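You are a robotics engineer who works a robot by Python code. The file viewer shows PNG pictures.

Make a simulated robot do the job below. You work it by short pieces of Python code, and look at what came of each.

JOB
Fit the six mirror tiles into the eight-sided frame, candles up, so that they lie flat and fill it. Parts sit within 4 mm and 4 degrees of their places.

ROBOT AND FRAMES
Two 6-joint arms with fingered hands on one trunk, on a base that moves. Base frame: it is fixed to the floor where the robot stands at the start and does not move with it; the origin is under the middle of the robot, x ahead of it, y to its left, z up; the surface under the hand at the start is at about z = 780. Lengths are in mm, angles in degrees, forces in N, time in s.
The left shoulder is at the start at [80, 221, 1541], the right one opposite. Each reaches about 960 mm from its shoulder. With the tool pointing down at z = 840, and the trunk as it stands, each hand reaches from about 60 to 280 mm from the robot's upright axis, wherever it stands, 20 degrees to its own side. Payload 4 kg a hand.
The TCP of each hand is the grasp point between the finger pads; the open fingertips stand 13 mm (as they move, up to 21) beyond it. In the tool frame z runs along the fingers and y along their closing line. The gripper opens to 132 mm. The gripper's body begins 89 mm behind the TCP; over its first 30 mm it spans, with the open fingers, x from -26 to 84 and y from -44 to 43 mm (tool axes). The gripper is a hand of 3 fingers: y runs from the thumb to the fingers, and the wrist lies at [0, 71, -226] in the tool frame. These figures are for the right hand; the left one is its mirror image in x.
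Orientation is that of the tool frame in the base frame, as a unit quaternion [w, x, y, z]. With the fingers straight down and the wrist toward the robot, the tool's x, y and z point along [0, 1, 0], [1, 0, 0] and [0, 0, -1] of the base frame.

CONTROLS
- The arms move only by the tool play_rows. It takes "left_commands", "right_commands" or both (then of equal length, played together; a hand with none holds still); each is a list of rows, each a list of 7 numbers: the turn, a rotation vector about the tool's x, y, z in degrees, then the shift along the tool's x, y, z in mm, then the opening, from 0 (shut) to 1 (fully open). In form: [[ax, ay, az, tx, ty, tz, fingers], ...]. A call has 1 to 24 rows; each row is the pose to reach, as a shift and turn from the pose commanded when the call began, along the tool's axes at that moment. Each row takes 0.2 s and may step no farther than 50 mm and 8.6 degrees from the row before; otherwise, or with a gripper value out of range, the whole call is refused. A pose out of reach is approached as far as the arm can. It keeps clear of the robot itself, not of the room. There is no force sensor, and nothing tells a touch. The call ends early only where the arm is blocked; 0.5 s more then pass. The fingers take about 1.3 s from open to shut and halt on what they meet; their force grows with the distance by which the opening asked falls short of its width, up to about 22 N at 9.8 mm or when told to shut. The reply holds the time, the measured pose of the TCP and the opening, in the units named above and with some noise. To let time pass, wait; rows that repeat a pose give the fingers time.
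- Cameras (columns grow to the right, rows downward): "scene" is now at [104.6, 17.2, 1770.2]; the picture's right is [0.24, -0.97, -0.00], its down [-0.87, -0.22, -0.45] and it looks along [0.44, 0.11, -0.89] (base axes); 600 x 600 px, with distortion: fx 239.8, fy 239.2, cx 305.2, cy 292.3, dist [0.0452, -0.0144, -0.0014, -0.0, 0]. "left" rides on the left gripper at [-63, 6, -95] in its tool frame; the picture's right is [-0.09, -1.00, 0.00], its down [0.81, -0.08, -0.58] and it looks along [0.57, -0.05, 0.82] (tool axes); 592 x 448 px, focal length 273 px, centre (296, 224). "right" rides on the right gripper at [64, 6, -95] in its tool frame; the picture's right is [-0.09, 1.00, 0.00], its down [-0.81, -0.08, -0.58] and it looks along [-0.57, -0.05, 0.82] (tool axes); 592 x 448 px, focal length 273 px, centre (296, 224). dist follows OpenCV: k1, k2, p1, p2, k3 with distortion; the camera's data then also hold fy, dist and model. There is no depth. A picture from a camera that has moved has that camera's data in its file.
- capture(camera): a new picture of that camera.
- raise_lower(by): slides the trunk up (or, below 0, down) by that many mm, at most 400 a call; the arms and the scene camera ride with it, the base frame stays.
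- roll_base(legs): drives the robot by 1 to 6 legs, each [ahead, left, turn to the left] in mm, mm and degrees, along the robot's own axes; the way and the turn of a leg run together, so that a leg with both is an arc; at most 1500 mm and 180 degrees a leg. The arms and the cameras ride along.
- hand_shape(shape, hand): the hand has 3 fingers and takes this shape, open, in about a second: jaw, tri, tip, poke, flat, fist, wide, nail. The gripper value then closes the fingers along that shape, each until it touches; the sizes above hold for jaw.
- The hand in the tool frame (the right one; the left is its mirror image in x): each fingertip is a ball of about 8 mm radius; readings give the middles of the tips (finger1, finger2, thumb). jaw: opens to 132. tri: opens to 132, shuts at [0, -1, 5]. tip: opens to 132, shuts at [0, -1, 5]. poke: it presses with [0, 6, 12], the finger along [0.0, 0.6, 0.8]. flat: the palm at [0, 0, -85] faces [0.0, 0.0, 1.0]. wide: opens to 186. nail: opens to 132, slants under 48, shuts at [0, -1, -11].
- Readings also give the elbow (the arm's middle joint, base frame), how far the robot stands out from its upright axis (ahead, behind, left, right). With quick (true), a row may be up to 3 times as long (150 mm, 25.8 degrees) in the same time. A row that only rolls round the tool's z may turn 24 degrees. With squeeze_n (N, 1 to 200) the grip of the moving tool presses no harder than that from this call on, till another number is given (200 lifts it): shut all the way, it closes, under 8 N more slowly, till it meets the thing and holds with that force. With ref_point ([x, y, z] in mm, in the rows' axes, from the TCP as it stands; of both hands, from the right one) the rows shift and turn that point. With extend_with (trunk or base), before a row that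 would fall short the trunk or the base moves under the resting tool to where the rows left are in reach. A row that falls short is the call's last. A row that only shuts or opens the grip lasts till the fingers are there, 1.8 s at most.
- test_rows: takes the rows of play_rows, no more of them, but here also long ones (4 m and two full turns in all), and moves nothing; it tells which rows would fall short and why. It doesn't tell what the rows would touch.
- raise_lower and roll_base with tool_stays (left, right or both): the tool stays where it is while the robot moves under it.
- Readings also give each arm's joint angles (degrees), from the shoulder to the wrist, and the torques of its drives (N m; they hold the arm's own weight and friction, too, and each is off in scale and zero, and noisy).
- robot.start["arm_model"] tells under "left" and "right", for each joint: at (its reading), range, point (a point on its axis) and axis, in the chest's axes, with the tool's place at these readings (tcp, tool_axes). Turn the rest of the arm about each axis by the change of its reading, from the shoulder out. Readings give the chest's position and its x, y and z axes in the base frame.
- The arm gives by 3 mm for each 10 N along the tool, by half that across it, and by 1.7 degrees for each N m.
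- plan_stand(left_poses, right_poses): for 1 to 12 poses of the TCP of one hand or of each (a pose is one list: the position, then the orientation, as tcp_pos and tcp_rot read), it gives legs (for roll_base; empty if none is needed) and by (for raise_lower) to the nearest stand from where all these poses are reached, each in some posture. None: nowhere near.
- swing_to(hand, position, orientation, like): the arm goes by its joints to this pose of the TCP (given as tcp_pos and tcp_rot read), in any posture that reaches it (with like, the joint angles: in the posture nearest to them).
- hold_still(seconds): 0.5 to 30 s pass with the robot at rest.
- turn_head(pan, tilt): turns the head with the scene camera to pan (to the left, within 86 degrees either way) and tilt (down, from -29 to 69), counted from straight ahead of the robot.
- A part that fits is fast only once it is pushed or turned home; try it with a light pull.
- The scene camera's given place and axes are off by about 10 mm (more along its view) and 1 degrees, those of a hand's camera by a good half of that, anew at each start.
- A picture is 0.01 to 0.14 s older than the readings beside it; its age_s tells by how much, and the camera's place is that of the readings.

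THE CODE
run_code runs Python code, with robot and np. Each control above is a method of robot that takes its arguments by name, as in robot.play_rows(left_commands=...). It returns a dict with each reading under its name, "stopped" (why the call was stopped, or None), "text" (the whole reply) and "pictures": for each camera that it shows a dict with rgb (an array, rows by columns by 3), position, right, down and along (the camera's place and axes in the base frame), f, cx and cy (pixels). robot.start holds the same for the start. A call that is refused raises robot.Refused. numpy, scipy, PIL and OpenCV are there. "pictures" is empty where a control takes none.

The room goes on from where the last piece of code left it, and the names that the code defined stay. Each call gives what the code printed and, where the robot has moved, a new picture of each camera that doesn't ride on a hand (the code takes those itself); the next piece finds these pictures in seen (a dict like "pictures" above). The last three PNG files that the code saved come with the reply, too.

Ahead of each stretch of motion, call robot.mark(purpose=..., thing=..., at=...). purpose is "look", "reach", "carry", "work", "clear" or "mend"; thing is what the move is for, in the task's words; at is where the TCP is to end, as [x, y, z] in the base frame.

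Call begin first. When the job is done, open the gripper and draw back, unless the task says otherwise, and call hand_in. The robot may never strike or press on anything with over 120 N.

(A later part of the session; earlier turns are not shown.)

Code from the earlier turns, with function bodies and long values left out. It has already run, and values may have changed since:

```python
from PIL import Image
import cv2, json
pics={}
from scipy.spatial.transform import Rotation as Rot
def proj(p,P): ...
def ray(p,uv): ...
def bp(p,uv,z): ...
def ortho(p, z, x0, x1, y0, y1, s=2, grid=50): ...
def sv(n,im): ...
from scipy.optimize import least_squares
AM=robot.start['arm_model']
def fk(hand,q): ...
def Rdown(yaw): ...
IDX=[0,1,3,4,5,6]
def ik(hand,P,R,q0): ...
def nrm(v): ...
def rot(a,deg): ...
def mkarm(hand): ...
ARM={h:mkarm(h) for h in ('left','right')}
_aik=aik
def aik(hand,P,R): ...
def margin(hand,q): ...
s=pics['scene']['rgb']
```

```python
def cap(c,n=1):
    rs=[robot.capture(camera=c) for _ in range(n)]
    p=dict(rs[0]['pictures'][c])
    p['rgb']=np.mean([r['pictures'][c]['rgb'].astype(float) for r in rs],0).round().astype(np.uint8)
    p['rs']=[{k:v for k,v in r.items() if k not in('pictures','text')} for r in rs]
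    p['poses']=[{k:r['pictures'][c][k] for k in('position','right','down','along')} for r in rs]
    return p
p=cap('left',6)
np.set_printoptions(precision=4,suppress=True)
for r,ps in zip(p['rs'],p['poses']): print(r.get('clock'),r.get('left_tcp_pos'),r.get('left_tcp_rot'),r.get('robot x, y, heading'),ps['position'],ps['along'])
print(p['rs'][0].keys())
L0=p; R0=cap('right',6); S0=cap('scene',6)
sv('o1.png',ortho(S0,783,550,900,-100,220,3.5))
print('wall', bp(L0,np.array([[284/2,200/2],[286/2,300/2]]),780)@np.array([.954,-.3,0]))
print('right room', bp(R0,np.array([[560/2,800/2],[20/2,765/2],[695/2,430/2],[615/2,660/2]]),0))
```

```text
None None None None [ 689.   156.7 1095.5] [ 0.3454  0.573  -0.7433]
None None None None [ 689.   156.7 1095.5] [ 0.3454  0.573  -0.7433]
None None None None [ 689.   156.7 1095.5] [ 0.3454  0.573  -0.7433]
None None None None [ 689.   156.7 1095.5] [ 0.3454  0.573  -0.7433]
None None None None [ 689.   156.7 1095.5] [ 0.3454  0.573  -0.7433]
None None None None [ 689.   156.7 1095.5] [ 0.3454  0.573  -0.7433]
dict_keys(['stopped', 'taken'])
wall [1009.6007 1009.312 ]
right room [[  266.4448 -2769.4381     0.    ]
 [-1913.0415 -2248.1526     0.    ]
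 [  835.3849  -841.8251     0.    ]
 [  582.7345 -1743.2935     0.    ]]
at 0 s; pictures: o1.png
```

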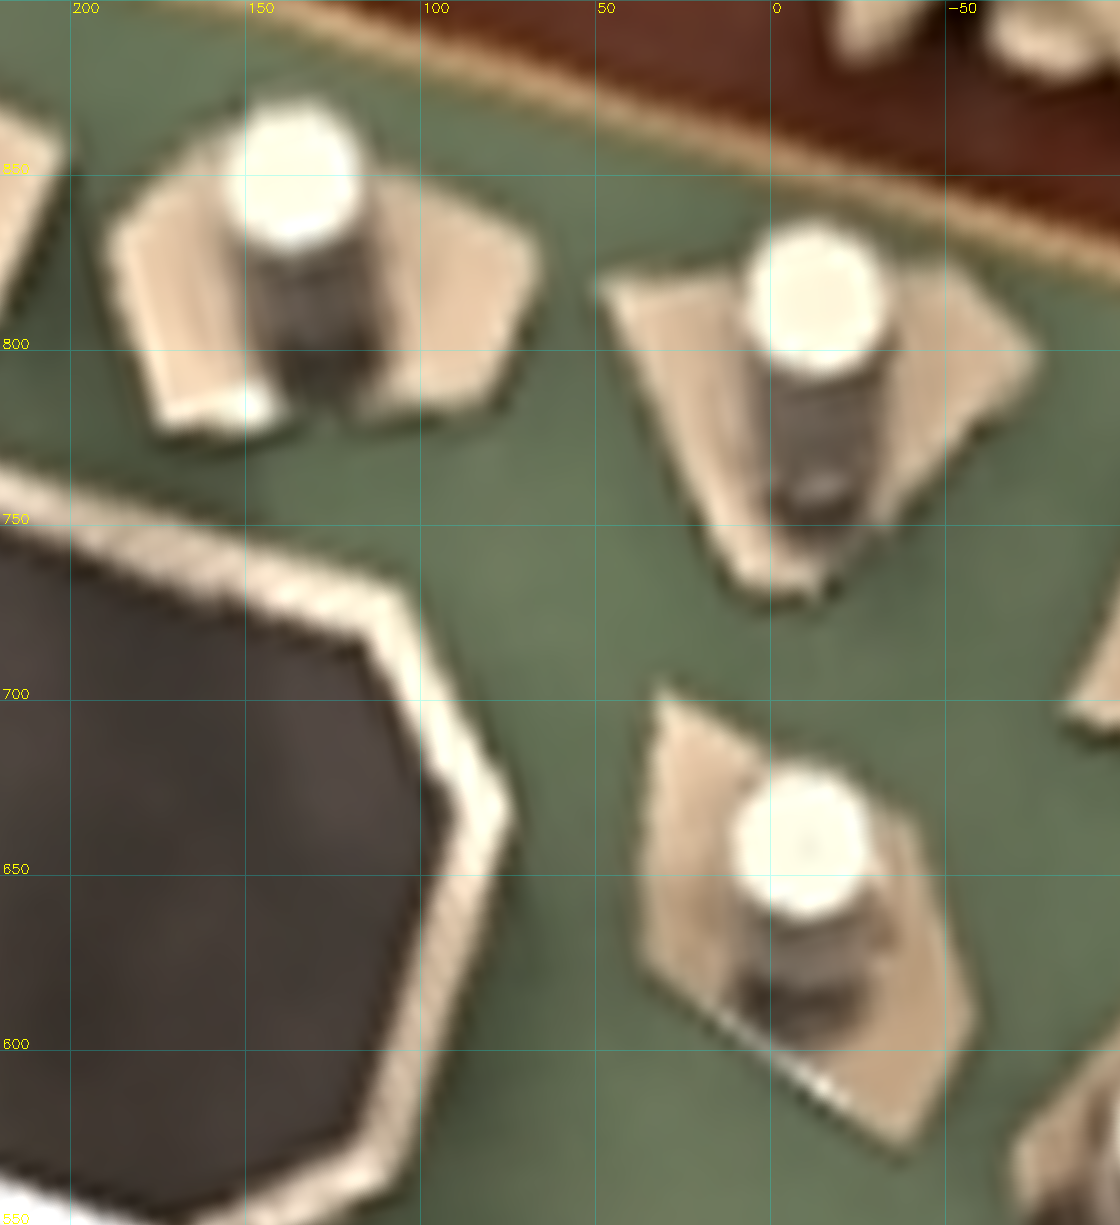

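```python
np.set_printoptions(precision=1,suppress=True)
sv('o1.png',ortho(L0,786,740,910,110,330,5,20))
sv('o2.png',ortho(R0,786,430,760,-230,-50,3.5,20))
sv('o3.png',ortho(L0,786,500,790,110,430,3.5,20))
```

```text
at 0 s; pictures: o1.png, o2.png, o3.png
```

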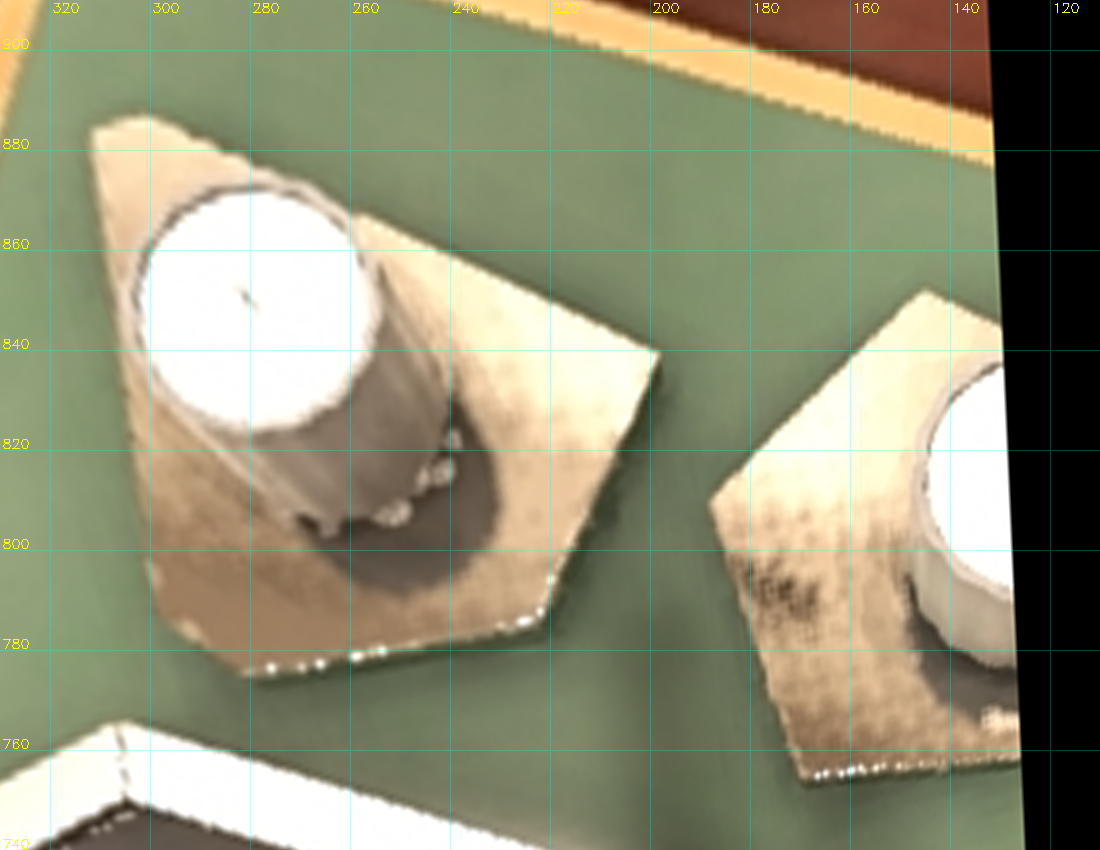

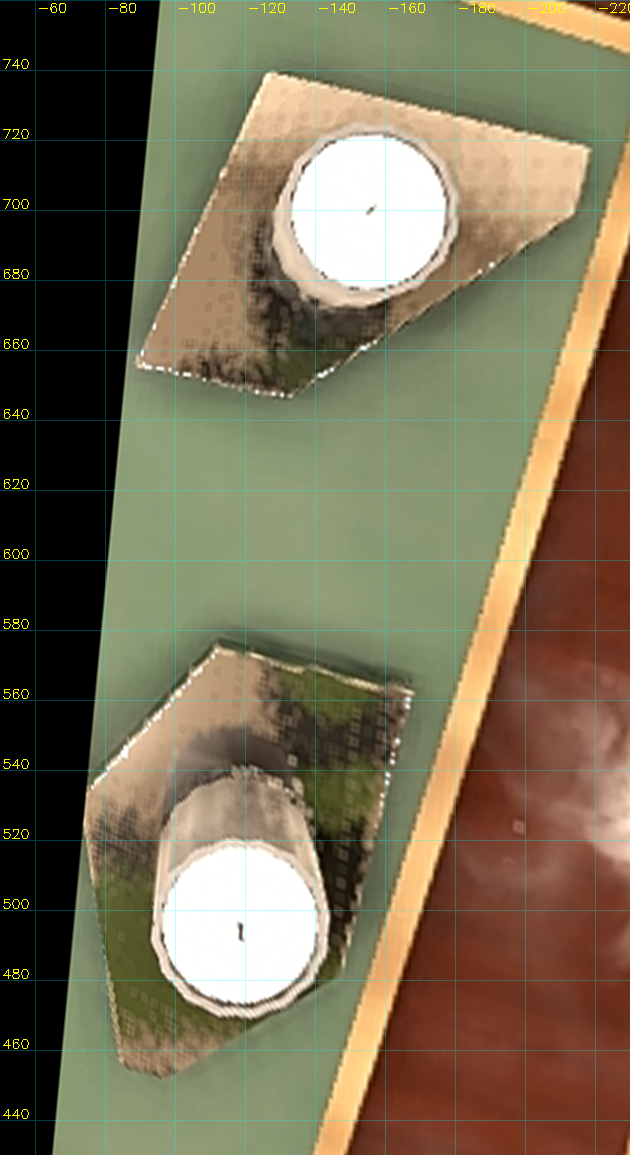

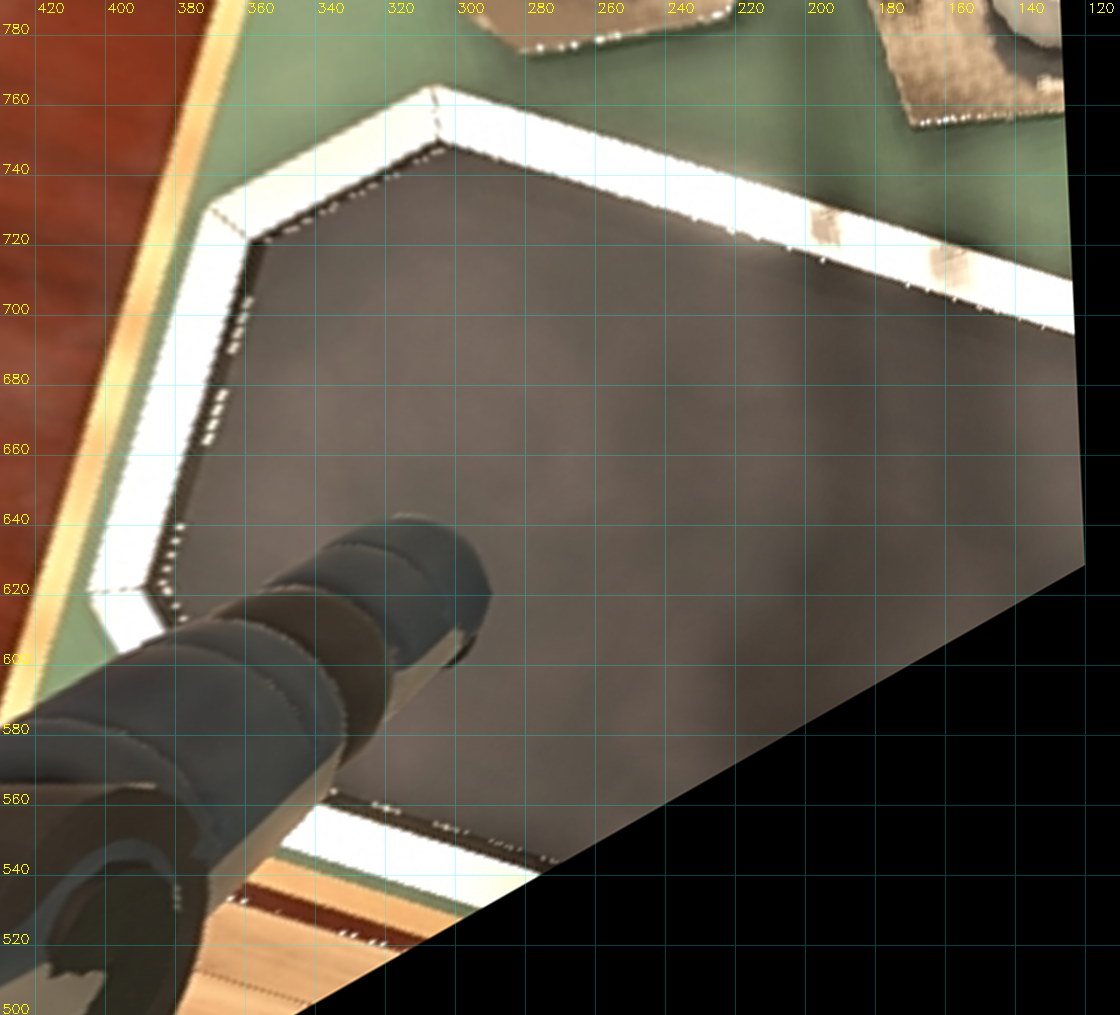

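```python
T0={'A':[(886.8,301),(884.5,312),(787.5,299),(775,281.5),(785.5,221.5),(839.5,198)],
'B':[(852,145),(809.5,188),(753.5,169.5),(760,79),(807,64)],
'C':[(792,50),(705,9),(701,-16),(772,-78),(798,-51)],
'D':[(739.5,-126.5),(655.5,-88.5),(646.5,-133),(699,-214),(717.5,-218.5)],
'E':[(672,32),(592,37),(538,-39),(575,-59),(634,-41)],
'F':[(575,-112),(531,-73),(456,-84.5),(452,-96),(481,-148),(562,-168)]}
T0={k:np.array(v,float) for k,v in T0.items()}
def area(P): return 0.5*np.sum(P[:,0]*np.roll(P[:,1],-1)-P[:,1]*np.roll(P[:,0],-1))
def cent(P):
    c=P[:,0]*np.roll(P[:,1],-1)-P[:,1]*np.roll(P[:,0],-1)
    return ((P+np.roll(P,-1,0))*c[:,None]).sum(0)/(3*c.sum())
def desc(P):
    e=np.roll(P,-1,0)-P; L=np.linalg.norm(e,axis=1); a=np.degrees(np.arctan2(e[:,1],e[:,0]))
    ang=180-((a-np.roll(a,1))%360)
    return ' '.join('<%.1f> %.1f'%(x,l) for x,l in zip(ang,L))
for k,P in T0.items(): print(k,round(area(P)),cent(P),desc(P))
print(sum(area(P) for P in T0.values()))
```

```text
A 8198 [827.1 261.8] <143.5> 11.2 <94.2> 97.9 <133.2> 21.5 <134.5> 60.9 <123.4> 58.9 <91.1> 113.3
B 8216 [796.6 128.6] <106.3> 60.5 <116.4> 59.0 <104.2> 90.7 <111.8> 49.3 <101.4> 92.7
C 7564 [758. -13.] <68.2> 96.2 <124.3> 25.3 <122.0> 94.3 <92.8> 37.5 <132.7> 101.2
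D 6878 [ 693.8 -149.2] <100.9> 92.2 <77.1> 45.4 <135.6> 96.5 <136.6> 19.0 <89.8> 94.6
E 7640 [604.9  -8.9] <66.1> 80.2 <121.8> 93.2 <83.0> 42.1 <134.6> 61.7 <134.5> 82.3
F 7819 [ 517.1 -117.7] <118.5> 58.8 <129.7> 75.9 <117.9> 12.2 <131.7> 59.5 <133.0> 83.4 <89.2> 57.5
46313.47499999999
at 0 s; pictures: none, as the robot has not moved
```

```python
def octa(L,W,c):
    a,b=L/2,W/2  # u = short direction (x), v = long direction (y)
    return np.array([(b,-a+c),(b,a-c),(b-c,a),(-b+c,a),(-b,a-c),(-b,-a+c),(-b+c,-a),(b-c,-a)],float)
def offs(P,d):
    e=np.roll(P,-1,0)-P; e/=np.linalg.norm(e,axis=1)[:,None]; n=np.c_[e[:,1],-e[:,0]]
    c=(n*P).sum(1)+d
    return np.array([np.linalg.solve(np.array([n[i-1],n[i]]),[c[i-1],c[i]]) for i in range(len(P))])
def R2(a): a=np.radians(a); return np.array([[np.cos(a),-np.sin(a)],[np.sin(a),np.cos(a)]])
def inter(P,Q): return cv2.intersectConvexConvex(P.astype(np.float32),Q.astype(np.float32))[0]
def ang(e): return np.degrees(np.arctan2(e[1],e[0]))
def search(T,FR,d=1.5,beam=400,thr=330):
    C={k:offs(P-cent(P),d) for k,P in T.items()}
    states=[(0,{})]
    for depth in range(6):
        new={}
        for cost,st in states:
            edges=[(FR[i],FR[(i+1)%8]) for i in range(8)]
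            for k,(a,t,P) in st.items(): edges+=[(P[(i+1)%len(P)],P[i]) for i in range(len(P))]
            E0=np.array([e[0] for e in edges]);E1=np.array([e[1] for e in edges]); El=np.linalg.norm(E1-E0,axis=1); Ed=(E1-E0)/El[:,None]
            for k,Q in C.items():
                if k in st: continue
                for i in range(len(Q)):
                    q0,q1=Q[i],Q[(i+1)%len(Q)]
                    if np.linalg.norm(q1-q0)<35: continue
                    for p0,p1 in (edges if depth==0 else edges[8:]):
                        if np.linalg.norm(p1-p0)<35: continue
                        a=ang(p1-p0)-ang(q1-q0); R=R2(a)
                        for t in (p0-R@q0,p1-R@q1):
                            P=Q@R.T+t
                            ov=area(P)-inter(P,FR)
                            if ov>thr: continue
                            ov+=sum(inter(P,s[2]) for s in st.values())
                            if ov>thr: continue
                            # contact length
                            cl=0
                            for j in range(len(P)):
                                a0,a1=P[j],P[(j+1)%len(P)]; dd=nrm(a1-a0)
                                ok=(Ed@dd>0.995)
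                                for m in np.nonzero(ok)[0]:
                                    s0,s1=max(0,(a0-E0[m])@Ed[m]),min(El[m],(a1-E0[m])@Ed[m])
                                    if s1>s0:
                                        mid=E0[m]+Ed[m]*(s0+s1)/2; v=mid-a0
                                        if abs(v[0]*dd[1]-v[1]*dd[0])<4: cl+=s1-s0
                            s2=dict(st); s2[k]=(a%360,t,P); c=cost+ov*0.15-cl
                            key=tuple(sorted((kk,int(v[1][0]//20),int(v[1][1]//20),int(v[0]//20)) for kk,v in s2.items()))
                            if key not in new or new[key][0]>c: new[key]=(c,s2)
        states=sorted(new.values(),key=lambda s:s[0])[:beam]
        print(depth,len(new),[round(s[0]) for s in states[:6]])
        if not states: break
        best=states
    return best
FR=octa(288,190,44)
import time; t=time.time()
res=search(T0,FR,beam=60); print(time.time()-t)
def draw(st,FR,s=2):
    im=np.full((440,640,3),255,np.uint8)
    f=lambda P:np.round(np.c_[320-P[:,1]*s,220-P[:,0]*s]).astype(np.int32)
    cv2.polylines(im,[f(FR)],True,(0,0,0),1)
    for k,(a,t,P) in st.items():
        cv2.polylines(im,[f(P)],True,(255,0,0),1); cv2.putText(im,'%s %d'%(k,a),tuple(int(x) for x in f(t[None])[0]),0,0.6,(0,0,255),1)
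    return im
ims=[draw(r[1],FR) for r in res[:4]]
while len(ims)<4: ims.append(ims[0]*0)
sv('o1.png',np.vstack([np.hstack(ims[:2]),np.hstack(ims[2:])]))
```

```text
0 243 [-192, -192, -192, -192, -163, -163]
1 2442 [-400, -400, -375, -375, -369, -369]
2 2152 [-625, -625, -597, -597, -594, -594]
3 968 [-842, -842, -807, -807, -803, -803]
4 368 [-1059, -1059, -1049, -1049, -1036, -1036]
5 32 [-1354, -1354, -1335, -1335, -1320, -1320]
8.590712547302246
at 0 s; pictures: o1.png
```

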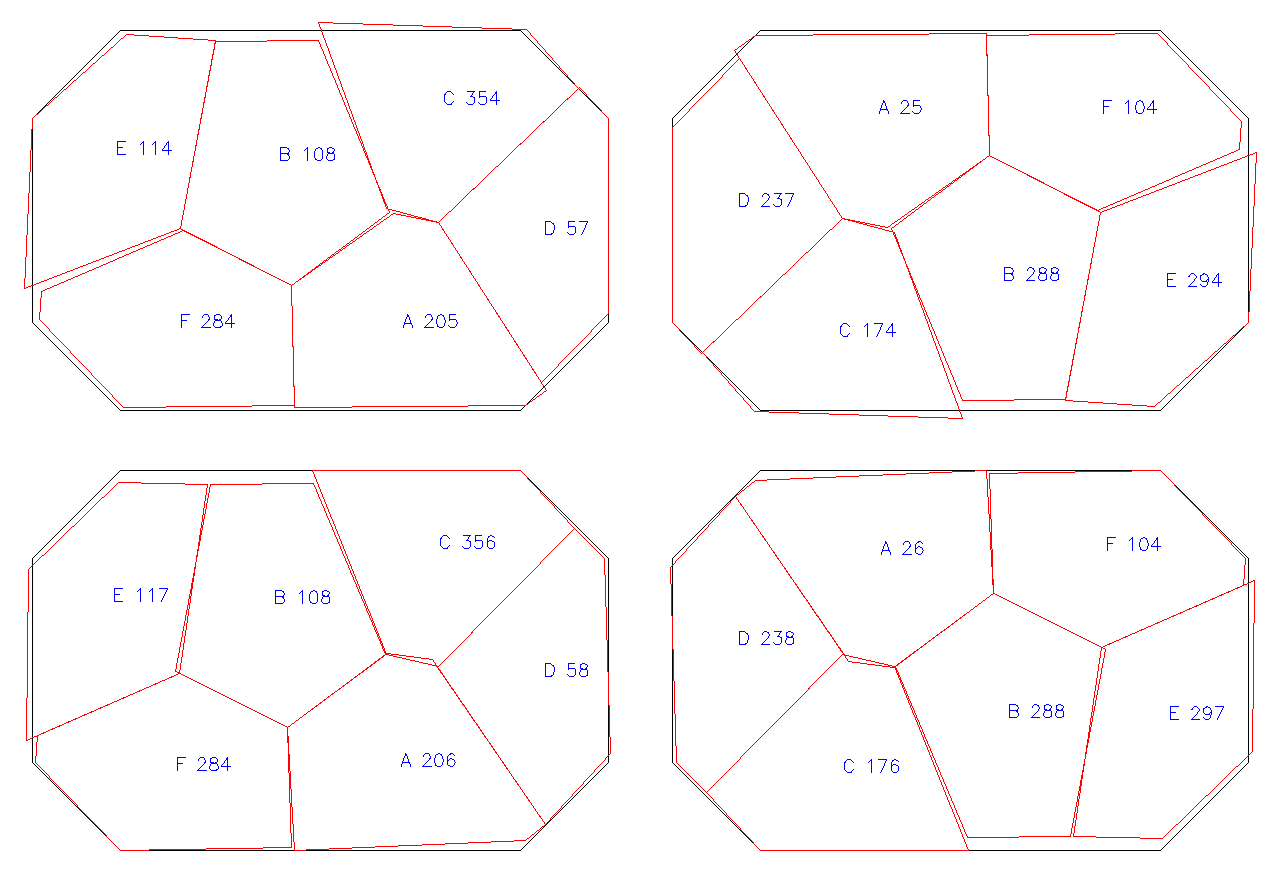

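```python
# correspondences: scene-ortho(780) xy -> hand camera xy
sc=np.array([(860,202),(808,222),(797,277),(832,190),(779,176),(697,-84),(686,-131),(780,-126),(604,-164),(617,-112),(573,-68),(410,-128),(776,305)],float)
tr=np.array([(839.5,198),(785.5,221.5),(775,281.5),(809.5,188),(753.5,169.5),(655.5,-88.5),(646.5,-133),(739.5,-126.5),(562,-168),(575,-112),(531,-73),(380,-133),(749,304)],float)
uv=proj(S0,np.c_[sc,np.full(len(sc),780)])
def adj(p,x):
    q=dict(p); R=Rot.from_rotvec(np.radians(x[3:6])).as_matrix()
    q['position']=p['position']+x[:3]
    for k in('right','down','along'): q[k]=R@p[k]
    return q
f=lambda x: np.r_[(proj(adj(S0,x),np.c_[tr,np.full(len(tr),786)])-uv).ravel(),x[:3]/10,x[3:]/1]
s=least_squares(f,np.zeros(6)); print(s.x,s.fun)
S0c=adj(S0,s.x)
a=ortho(S0c,250,50,600,-400,300,1.2,50); b=ortho(R0,250,50,600,-400,300,1.2,50)
sv('o1.png',np.hstack([a,b]))
a=ortho(S0c,0,50,600,-400,300,1.2,50); b=ortho(R0,0,50,600,-400,300,1.2,50)
sv('o2.png',np.hstack([a,b]))
```

```text
[-20.8 -10.4  16.    1.    0.8  -1. ] [ 0.1 -1.3 -0.4 -1.  -1.3 -0.9 -0.3 -1.1  0.7 -0.5  0.2  1.1 -0.2  0.4 -0.8  0.3  0.5  1.1 -0.5  1.1  0.6  1.7  1.7 -1.  -0.4  0.2 -2.1 -1.   1.6  1.   0.8
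 -1. ]
at 0 s; pictures: o1.png, o2.png
```

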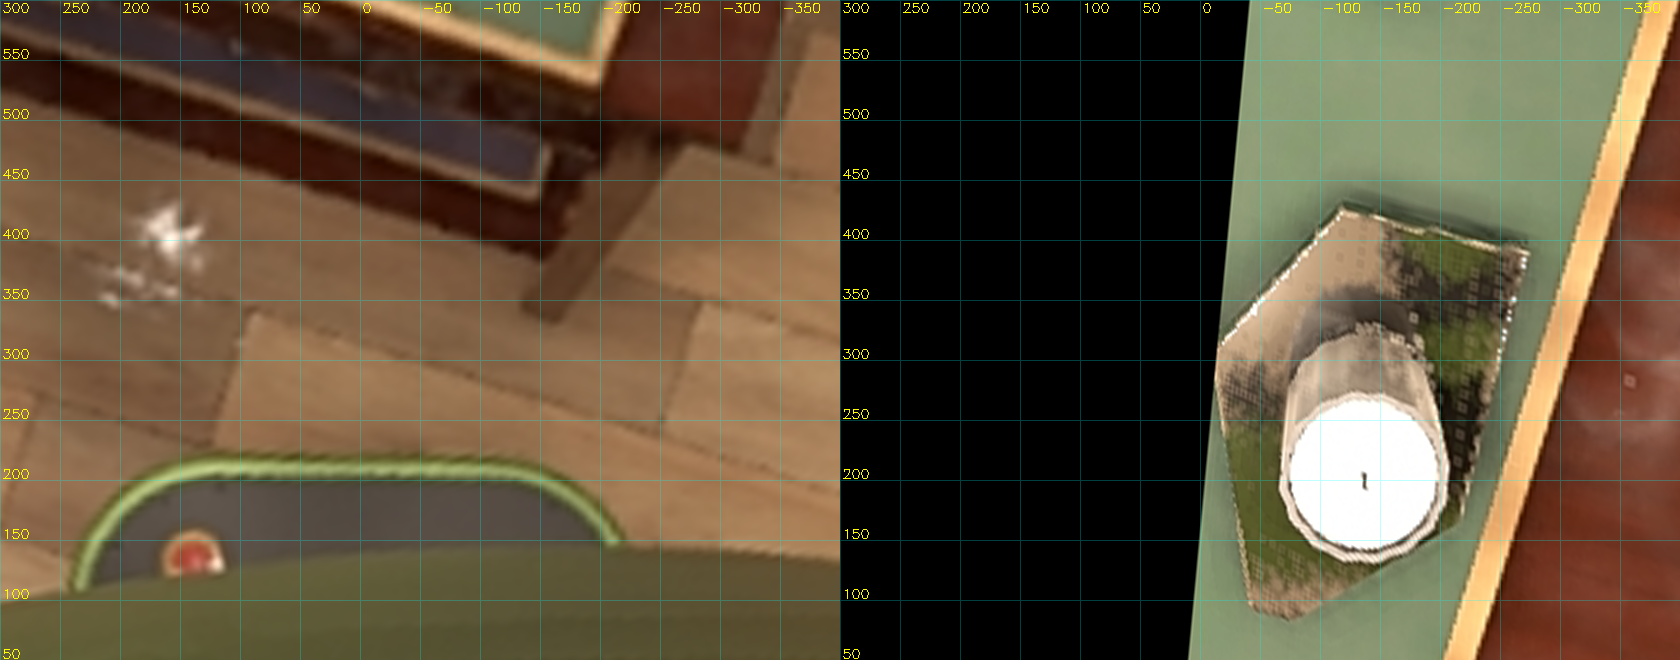

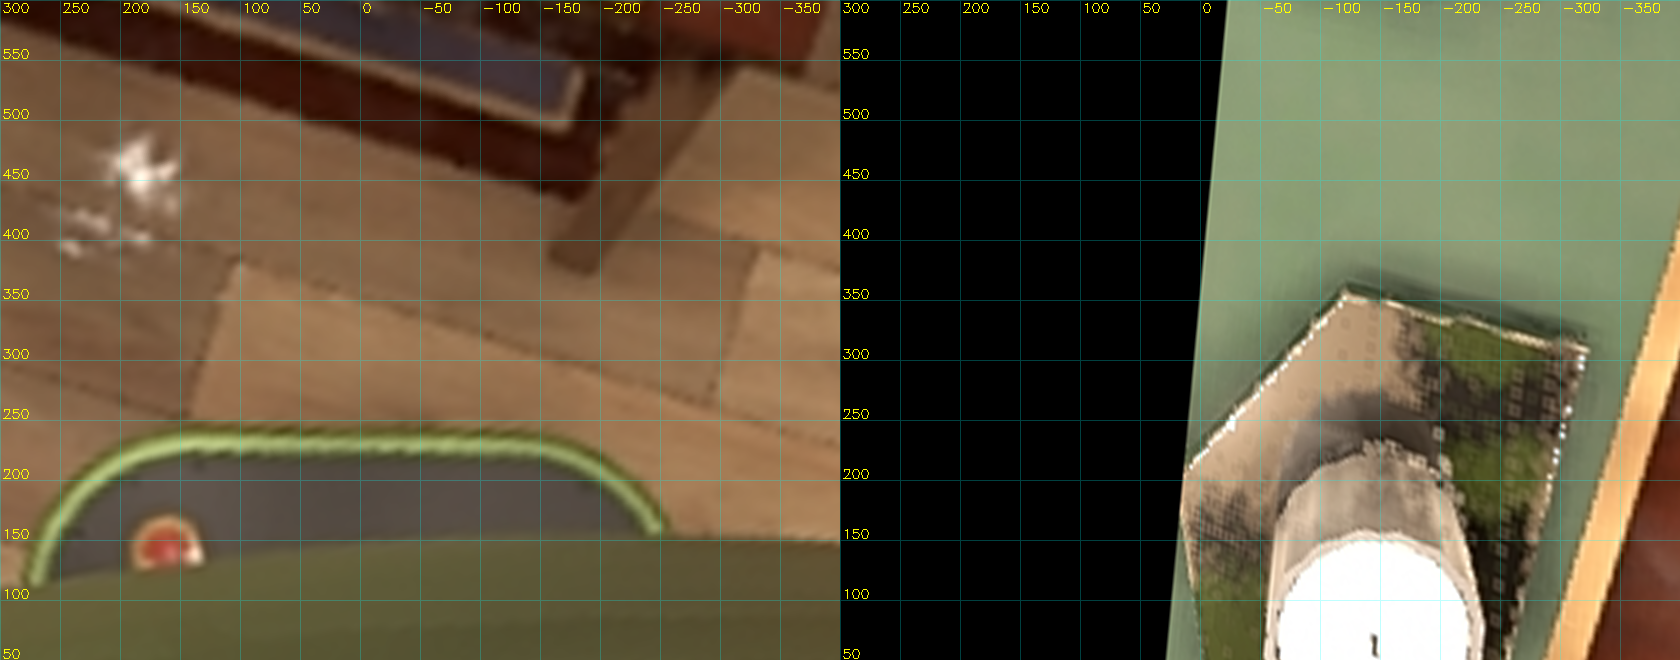

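```python
HD=-16.7; Rt=R2(HD); FC=np.array([629.7,236.])
st=res[0][1]
print({k:(round(v[0]),v[1]) for k,v in st.items()})
pick={k:cent(P) for k,P in T0.items()}
def sol(n):
    return {k:(FC+Rt@(v[1]*(1 if n==1 else -1)), (v[0]+HD+(0 if n==1 else 180)+180)%360-180) for k,v in st.items()}
def qworld(hand,base,hz,P,R):
    Rb=rot([0,0,1],base[2]); return aik(hand,Rb.T@(np.array(P)-[base[0]+5*Rb[0,0],base[1]+5*Rb[1,0],hz]),Rb.T@R)
yaws=np.arange(-180,180,10)
def marg(hand,base,hz,xy,yaw):
    return min(margin(hand,qworld(hand,base,hz,[xy[0],xy[1],z],Rdown(yaw))) for z in (808,880))
out=[]
for hand,sg in(('left',-1),):
  for phi,u0 in((0,135),(20,95),(30,80),(40,72)):
    for vs in (250,300):
      v0=vs+sg*(221*np.cos(np.radians(phi))-79*np.sin(np.radians(phi)))
      b=Rt@[u0,v0]; base=(b[0],b[1],HD+sg*phi)
      for hz in(1541,1500,1460):
        mp={k:np.array([marg(hand,base,hz,pick[k],y) for y in yaws]) for k in pick}
        for n in (1,2):
            S=sol(n); line=''
            for k in 'ABCDEF':
                ok=[y for y,m in zip(yaws,mp[k]) if m>3 and marg(hand,base,hz,S[k][0],y+S[k][1])>3]
                line+=' %s:%d'%(k,len(ok))
            print(hand,phi,vs,hz,n,np.round(base),line)
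```

```text
{'D': (57, array([  -6.8, -111.6])), 'A': (205, array([-53.7, -41.1])), 'C': (355, array([ 57.9, -60.8])), 'F': (285, array([-53.5,  70.6])), 'B': (108, array([29.8, 21.1])), 'E': (115, array([ 33.2, 102.5]))}
left 0 250 1541 1 [138. -11. -17.]  A:0 B:10 C:14 D:12 E:19 F:13
left 0 250 1541 2 [138. -11. -17.]  A:7 B:8 C:8 D:5 E:12 F:19
left 0 250 1500 1 [138. -11. -17.]  A:2 B:12 C:17 D:18 E:17 F:9
left 0 250 1500 2 [138. -11. -17.]  A:14 B:8 C:10 D:8 E:9 F:17
left 0 250 1460 1 [138. -11. -17.]  A:5 B:12 C:17 D:18 E:15 F:5
left 0 250 1460 2 [138. -11. -17.]  A:18 B:9 C:9 D:10 E:9 F:15
left 0 300 1541 1 [152.  37. -17.]  A:2 B:11 C:13 D:9 E:18 F:15
left 0 300 1541 2 [152.  37. -17.]  A:10 B:10 C:7 D:2 E:13 F:19
left 0 300 1500 1 [152.  37. -17.]  A:5 B:13 C:15 D:14 E:15 F:9
left 0 300 1500 2 [152.  37. -17.]  A:16 B:11 C:10 D:4 E:8 F:16
left 0 300 1460 1 [152.  37. -17.]  A:9 B:13 C:15 D:17 E:13 F:5
left 0 300 1460 2 [152.  37. -17.]  A:18 B:11 C:10 D:7 E:8 F:14
left 20 250 1541 1 [111.  39. -37.]  A:3 B:12 C:17 D:17 E:18 F:14
left 20 250 1541 2 [111.  39. -37.]  A:13 B:10 C:11 D:9 E:12 F:19
left 20 250 1500 1 [111.  39. -37.]  A:6 B:14 C:18 D:20 E:16 F:8
left 20 250 1500 2 [111.  39. -37.]  A:19 B:11 C:12 D:13 E:10 F:16
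left 20 250 1460 1 [111.  39. -37.]  A:9 B:12 C:15 D:18 E:14 F:5
left 20 250 1460 2 [111.  39. -37.]  A:19 B:10 C:9 D:9 E:10 F:14
left 20 300 1541 1 [125.  87. -37.]  A:6 B:13 C:17 D:13 E:19 F:13
left 20 300 1541 2 [125.  87. -37.]  A:16 B:11 C:10 D:5 E:12 F:19
left 20 300 1500 1 [125.  87. -37.]  A:9 B:13 C:18 D:18 E:17 F:9
left 20 300 1500 2 [125.  87. -37.]  A:21 B:11 C:12 D:9 E:10 F:17
left 20 300 1460 1 [125.  87. -37.]  A:7 B:11 C:13 D:17 E:15 F:5
left 20 300 1460 2 [125.  87. -37.]  A:19 B:10 C:10 D:9 E:9 F:15
left 30 250 1541 1 [105.  71. -47.]  A:5 B:13 C:18 D:19 E:18 F:13
left 30 250 1541 2 [105.  71. -47.]  A:15 B:9 C:12 D:11 E:12 F:18
left 30 250 1500 1 [105.  71. -47.]  A:9 B:14 C:18 D:20 E:16 F:8
left 30 250 1500 2 [105.  71. -47.]  A:20 B:11 C:11 D:14 E:10 F:16
left 30 250 1460 1 [105.  71. -47.]  A:9 B:11 C:15 D:18 E:14 F:4
left 30 250 1460 2 [105.  71. -47.]  A:19 B:9 C:9 D:8 E:10 F:14
left 30 300 1541 1 [119. 119. -47.]  A:8 B:14 C:17 D:15 E:19 F:13
left 30 300 1541 2 [119. 119. -47.]  A:18 B:12 C:11 D:7 E:12 F:19
left 30 300 1500 1 [119. 119. -47.]  A:11 B:13 C:17 D:19 E:17 F:9
left 30 300 1500 2 [119. 119. -47.]  A:21 B:11 C:11 D:11 E:10 F:17
left 30 300 1460 1 [119. 119. -47.]  A:8 B:11 C:13 D:17 E:15 F:5
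left 30 300 1460 2 [119. 119. -47.]  A:19 B:10 C:10 D:9 E:10 F:15
left 40 250 1541 1 [107. 105. -57.]  A:7 B:15 C:20 D:21 E:19 F:12
left 40 250 1541 2 [107. 105. -57.]  A:18 B:11 C:13 D:12 E:11 F:19
left 40 250 1500 1 [107. 105. -57.]  A:11 B:12 C:17 D:20 E:16 F:8
left 40 250 1500 2 [107. 105. -57.]  A:22 B:11 C:11 D:12 E:10 F:16
left 40 250 1460 1 [107. 105. -57.]  A:7 B:10 C:13 D:18 E:14 F:4
left 40 250 1460 2 [107. 105. -57.]  A:19 B:9 C:9 D:8 E:9 F:14
left 40 300 1541 1 [121. 153. -57.]  A:10 B:16 C:18 D:17 E:19 F:13
left 40 300 1541 2 [121. 153. -57.]  A:20 B:14 C:11 D:9 E:12 F:19
left 40 300 1500 1 [121. 153. -57.]  A:12 B:13 C:16 D:19 E:17 F:8
left 40 300 1500 2 [121. 153. -57.]  A:21 B:11 C:10 D:12 E:10 F:17
left 40 300 1460 1 [121. 153. -57.]  A:7 B:11 C:14 D:17 E:15 F:5
left 40 300 1460 2 [121. 153. -57.]  A:19 B:10 C:9 D:8 E:10 F:14
at 0 s; pictures: none, as the robot has not moved
```

```python
def mkbase(phi,u0,vs):
    v0=vs-(221*np.cos(np.radians(phi))-79*np.sin(np.radians(phi))); b=Rt@[u0,v0]; return (b[0],b[1],HD-phi)
def Rtilt(yaw,tilt): return Rdown(yaw)@rot([1,0,0],tilt)
print('tilt sign', Rot.from_quat([0.686,0.685,0.174,0.175]).as_matrix().round(2), Rtilt(0,-29).round(2))
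def needtilt(base,hz,P,yaw,mm=2):
    for t in range(0,31,2):
        if margin('left',qworld('left',base,hz,P,Rtilt(yaw,-t)))>mm: return t
    return 99
def fclear(xy,yaw,others):
    R=Rdown(yaw); m=99
    for f in ([0,-44,0],[12,44,0],[-12,44,0]):
        p=xy+(R@f)[:2]
        for o in others: m=min(m,np.linalg.norm(p-o)-22-11)
    return m
base=mkbase(30,80,270); print(base)
for hz in (1541,):
  for n in (1,2):
    S=sol(n); print('sol',n,hz)
    for k in 'ABCDEF':
        line=''
        for y in yaws:
            if marg('left',base,hz,pick[k],y)<3 or marg('left',base,hz,S[k][0],y+S[k][1])<3: continue
            best=None
            for D in (S[k][1],S[k][1]-360*np.sign(S[k][1])):
                if abs(D)>220: continue
                qs=[];tl=0
                for s in np.linspace(0,1,25):
                    P=np.r_[pick[k]*(1-s)+S[k][0]*s,875]; t=needtilt(base,hz,P,y+D*s); tl=max(tl,t)
                    if t<99: qs.append(qworld('left',base,hz,P,Rtilt(y+D*s,-t)))
                if tl<99 and np.abs(np.diff(np.array(qs),axis=0)).max()<60: best=(D,tl)
            if best: line+=' %d>%d(t%d,c%d)'%(y,y+best[0],best[1],fclear(S[k][0],y+best[0],[S[j][0] for j in S if j!=k]))
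        print(' ',k,line)
```

```text
tilt sign [[ 0.   0.9  0.5]
 [ 1.  -0.  -0. ]
 [-0.   0.5 -0.9]] [[ 0.   0.9  0.5]
 [ 1.   0.   0. ]
 [ 0.   0.5 -0.9]]
(np.float64(110.56548671927483), np.float64(90.13802712630466), -46.7)
sol 1 1541
  A  -120>68(t16,c24) -110>78(t16,c17) -100>88(t16,c12) -90>98(t14,c8) 110>-61(t16,c6)
  B  -180>-88(t0,c10) -170>-78(t0,c8) -160>-68(t0,c8) -150>-58(t0,c10) -140>-48(t0,c15) 60>151(t0,c18) 70>161(t0,c20) 80>171(t0,c25) 90>181(t0,c25)
  C  -150>-171(t0,c3) -140>-161(t0,c5) -130>-151(t0,c4) -120>-141(t0,c3) -110>-131(t0,c5) -100>-121(t0,c10) -90>-111(t0,c16) 80>58(t0,c12) 90>68(t0,c9) 100>78(t0,c7) 110>88(t0,c9) 120>98(t0,c9) 130>108(t0,c7) 140>118(t0,c9)
  D  -180>-139(t0,c10) -170>-129(t0,c15) -160>-119(t0,c22) -150>-109(t0,c22) -140>-99(t0,c16) -130>-89(t0,c11) 50>90(t0,c6) 60>100(t0,c7) 70>110(t0,c8) 80>120(t0,c6) 90>130(t0,c7) 100>140(t0,c10) 110>150(t0,c16) 120>160(t0,c23) 150>190(t0,c7) 160>200(t0,c5) 170>210(t0,c6)
  E  -180>-81(t0,c5) -170>-71(t0,c9) -160>-61(t0,c16) -150>-51(t0,c23) -140>-41(t0,c31) -130>-31(t0,c29) 30>128(t0,c31) 40>138(t0,c24) 50>148(t0,c19) 60>158(t0,c15) 70>168(t0,c13) 80>178(t0,c15) 90>188(t0,c15) 160>258(t0,c3) 170>268(t0,c2)
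  F  0>-92(t14,c28) 10>-82(t14,c22) 20>-72(t14,c19) 30>-62(t14,c18) 40>-52(t14,c19) 50>-42(t14,c19)
sol 2 1541
  A  -160>-151(t0,c26) -150>-141(t0,c25) -140>-131(t0,c27) -130>-121(t0,c31) -120>-111(t0,c24) -110>-101(t0,c17) -100>-91(t0,c12) -90>-81(t0,c8) 110>118(t0,c6) 120>128(t0,c6) 130>138(t0,c9) 140>148(t0,c15) 150>158(t0,c21) 160>168(t0,c28) 170>178(t0,c26)
  B  -70>-158(t0,c17) 160>71(t0,c4)
  C  40>198(t0,c5) 60>-141(t14,c9) 70>-131(t14,c14) 80>-121(t16,c12) 90>-111(t16,c9) 100>-101(t16,c7) 110>-91(t16,c9) 120>-81(t16,c9) 130>-71(t16,c7) 140>-61(t16,c9)
  D  50>-89(t14,c6) 60>-79(t16,c7) 70>-69(t16,c8) 80>-59(t16,c6) 90>-49(t16,c7) 100>-39(t16,c10) 110>-29(t16,c16)
  E  -100>-181(t0,c15)
  F  -180>-92(t0,c37) -170>-82(t0,c32) -160>-72(t0,c26) 0>87(t0,c28) 10>97(t0,c22) 20>107(t0,c19) 30>117(t0,c18) 40>127(t0,c19) 50>137(t0,c19) 60>147(t0,c18) 70>157(t0,c15) 80>167(t0,c13) 130>217(t0,c18) 140>227(t0,c24) 150>237(t0,c30) 160>247(t0,c35) 170>257(t0,c34)
at 0 s; pictures: none, as the robot has not moved
```

```python
base=mkbase(33,72,290); print(base)
S=sol(1)
for k,ys in dict(D=(50,60,70),C=(80,90,100),B=(60,70,80),A=(100,110,120,130,-110,-120,-130),E=(-140,-150),F=(0,10,20)).items():
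    print(k,[(y,round(marg('left',base,1541,pick[k],y)),round(marg('left',base,1541,S[k][0],y+S[k][1]))) for y in ys])
th=np.radians(base[2]); V=np.array([[np.sin(th),-(1-np.cos(th))],[1-np.cos(th),np.sin(th)]])/th
leg=np.linalg.solve(V,base[:2]); print(leg)
robot.mark(purpose='reach',thing='first mirror tile',at=[770,-290,1011])
r=robot.roll_base(legs=[[float(leg[0]),float(leg[1]),float(base[2])]])
print(r['text'])
last=r
L1=cap('left',3); sv('left.png',cv2.resize(L1['rgb'],None,fx=2,fy=2,interpolation=cv2.INTER_CUBIC))
```

```text
(np.float64(111.40070403200937), np.float64(120.76154470214894), -49.7)
D [(50, 11, 29), (60, 20, 36), (70, 26, 42)]
C [(80, 33, 7), (90, 37, 12), (100, 41, 17)]
B [(60, 15, 41), (70, 21, 34), (80, 26, 19)]
A [(100, 15, 10), (110, 23, 5), (120, 28, 0), (130, 33, -3), (-110, 30, 11), (-120, 34, 6), (-130, 37, 1)]
E [(-140, 28, 6), (-150, 35, 11)]
F [(0, 5, 36), (10, 10, 29), (20, 15, 23)]
[ 52.  161.4]
clock: 2.8
left_tcp_pos: [755.1, -282.1, 1011.7]
left_tcp_rot: [0.231, 0.908, 0.339, 0.086]
left_gripper_width: 131.9
left_shape: jaw
left_fingertips: [[-11.9, 73.8, 4.9], [12.6, 73.6, 4.9], [-0.8, -75.5, 4.1]]
left_joint angles: [0.0, 36.6, 0.0, 56.8, 0.0, -104.7, -0.1]
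left_joint torques: [-0.74, 21.16, -0.27, 7.26, 0.02, 0.03, -0.05]
left_elbow: [497.8, 13.5, 1265.1]
right_tcp_pos: [409.3, -484.1, 993.1]
right_tcp_rot: [-0.002, 0.937, 0.35, -0.001]
right_gripper_width: 131.8
right_shape: jaw
right_fingertips: [[12.1, 73.6, 5.2], [-11.9, 74.1, 4.1], [-0.4, -75.1, 4.1]]
right_joint angles: [-4.4, 52.2, 0.0, 23.6, 3.1, -115.7, 4.7]
right_joint torques: [-1.1, 21.92, 0.55, 4.69, 0.09, -0.46, 0.06]
right_elbow: [224.0, -307.9, 1341.3]
trunk travel left (down, up): [-793.0, 47.0]
robot x, y, heading: [107.9, 124.9, -49.0]
stands out: [807.0, 290.0, 292.0, 298.0]
chest position: [112.9, 117.3, 1541.0]
chest axes: [[0.6563, -0.7545, -0.0035], [0.7545, 0.6563, 0.0003], [0.0021, -0.0028, 1.0]]
head pan, tilt: [14.0, 63.1]
at 3 s; pictures: scene, left.png
```

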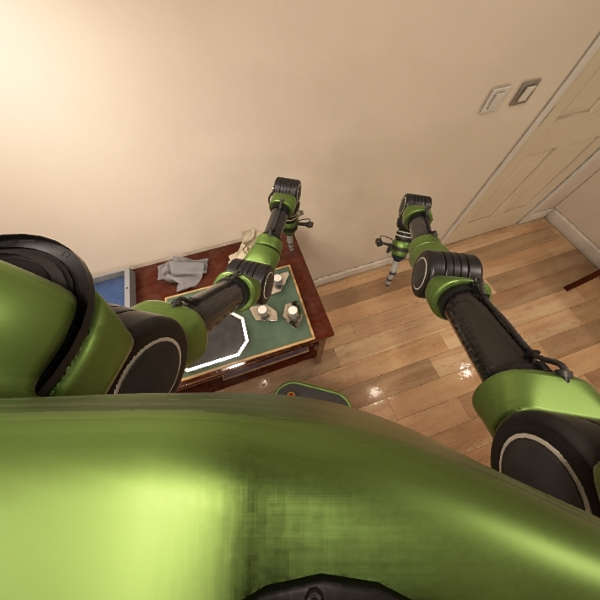

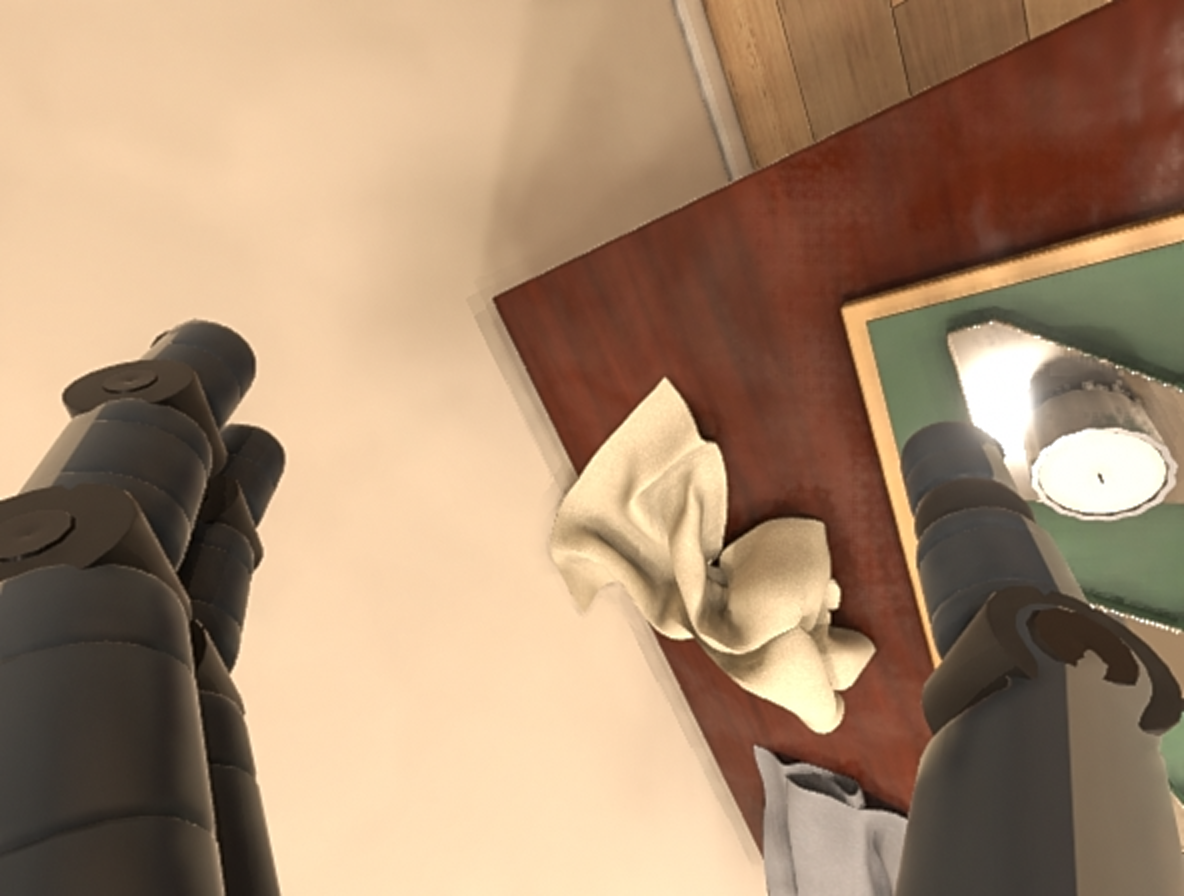

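```python
def pose(r,h='left'):
    w,x,y,z=r[h+'_tcp_rot']; return np.array(r[h+'_tcp_pos'],float),Rot.from_quat([x,y,z,w]).as_matrix()
def camT(p): return p['position'],np.c_[p['right'],p['down'],p['along']]
P,R=pose(last); cp,cR=camT(L1)
MP=R.T@(cp-P); MR=R.T@cR; print(MP,MR.round(4).tolist())
P0,R0_=pose(robot.start); cp,cR=camT(L0); print(R0_.T@(cp-P0),(R0_.T@cR).round(4).tolist())
def fakecam(P,R):
    c=R@MR; return dict(position=P+R@MP,right=c[:,0],down=c[:,1],along=c[:,2],f=273.3,cx=296.,cy=224.)
CH=(np.array(last['chest position']),np.array(last['chest axes']).T)
def Q(P,R,dz=0): return aik('left',CH[1].T@(np.array(P)-CH[0]-[0,0,dz]),CH[1].T@R)
print(Q(P,R))
FRw=FR@Rt.T+FC
def preview(P,R):
    c=fakecam(np.array(P,float),R); im=(L1['rgb']*0.6).astype(np.uint8)
    for k,V in list(T0.items())+[('fr',FRw)]:
        uv=proj(c,np.c_[V,np.full(len(V),786)]); cv2.polylines(im,[uv.round().astype(np.int32)],True,(0,255,0),1)
        cv2.putText(im,k,tuple(int(x) for x in uv.mean(0)),0,0.6,(255,255,0),1)
    cv2.putText(im,str(np.round(Q(P,R))) if Q(P,R) is not None else 'none',(5,440),0,0.5,(255,255,255),1)
    return im
ims=[preview(P_,Rtilt(y,-t)) for P_,y,t in [((720,-200,1010),0,25),((700,-150,1000),20,20),((700,-100,1000),30,15),((694,-149,950),45,10),((694,-149,900),60,0),((720,-50,1020),40,15)]]
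sv('o1.png',np.vstack([np.hstack(ims[:2]),np.hstack(ims[2:4]),np.hstack(ims[4:])]))
```

```text
[-63.8   4.5 -94.3] [[-0.0923, 0.8141, 0.5734], [-0.9958, -0.076, -0.0524], [0.001, -0.5757, 0.8177]]
[-63.8   5.7 -93. ] [[-0.0919, 0.8134, 0.5744], [-0.9958, -0.0754, -0.0526], [0.0005, -0.5768, 0.817]]
[   0.2   37.8    0.    54.4   -0.  -103.7   -0.3]
at 3 s; pictures: o1.png
```

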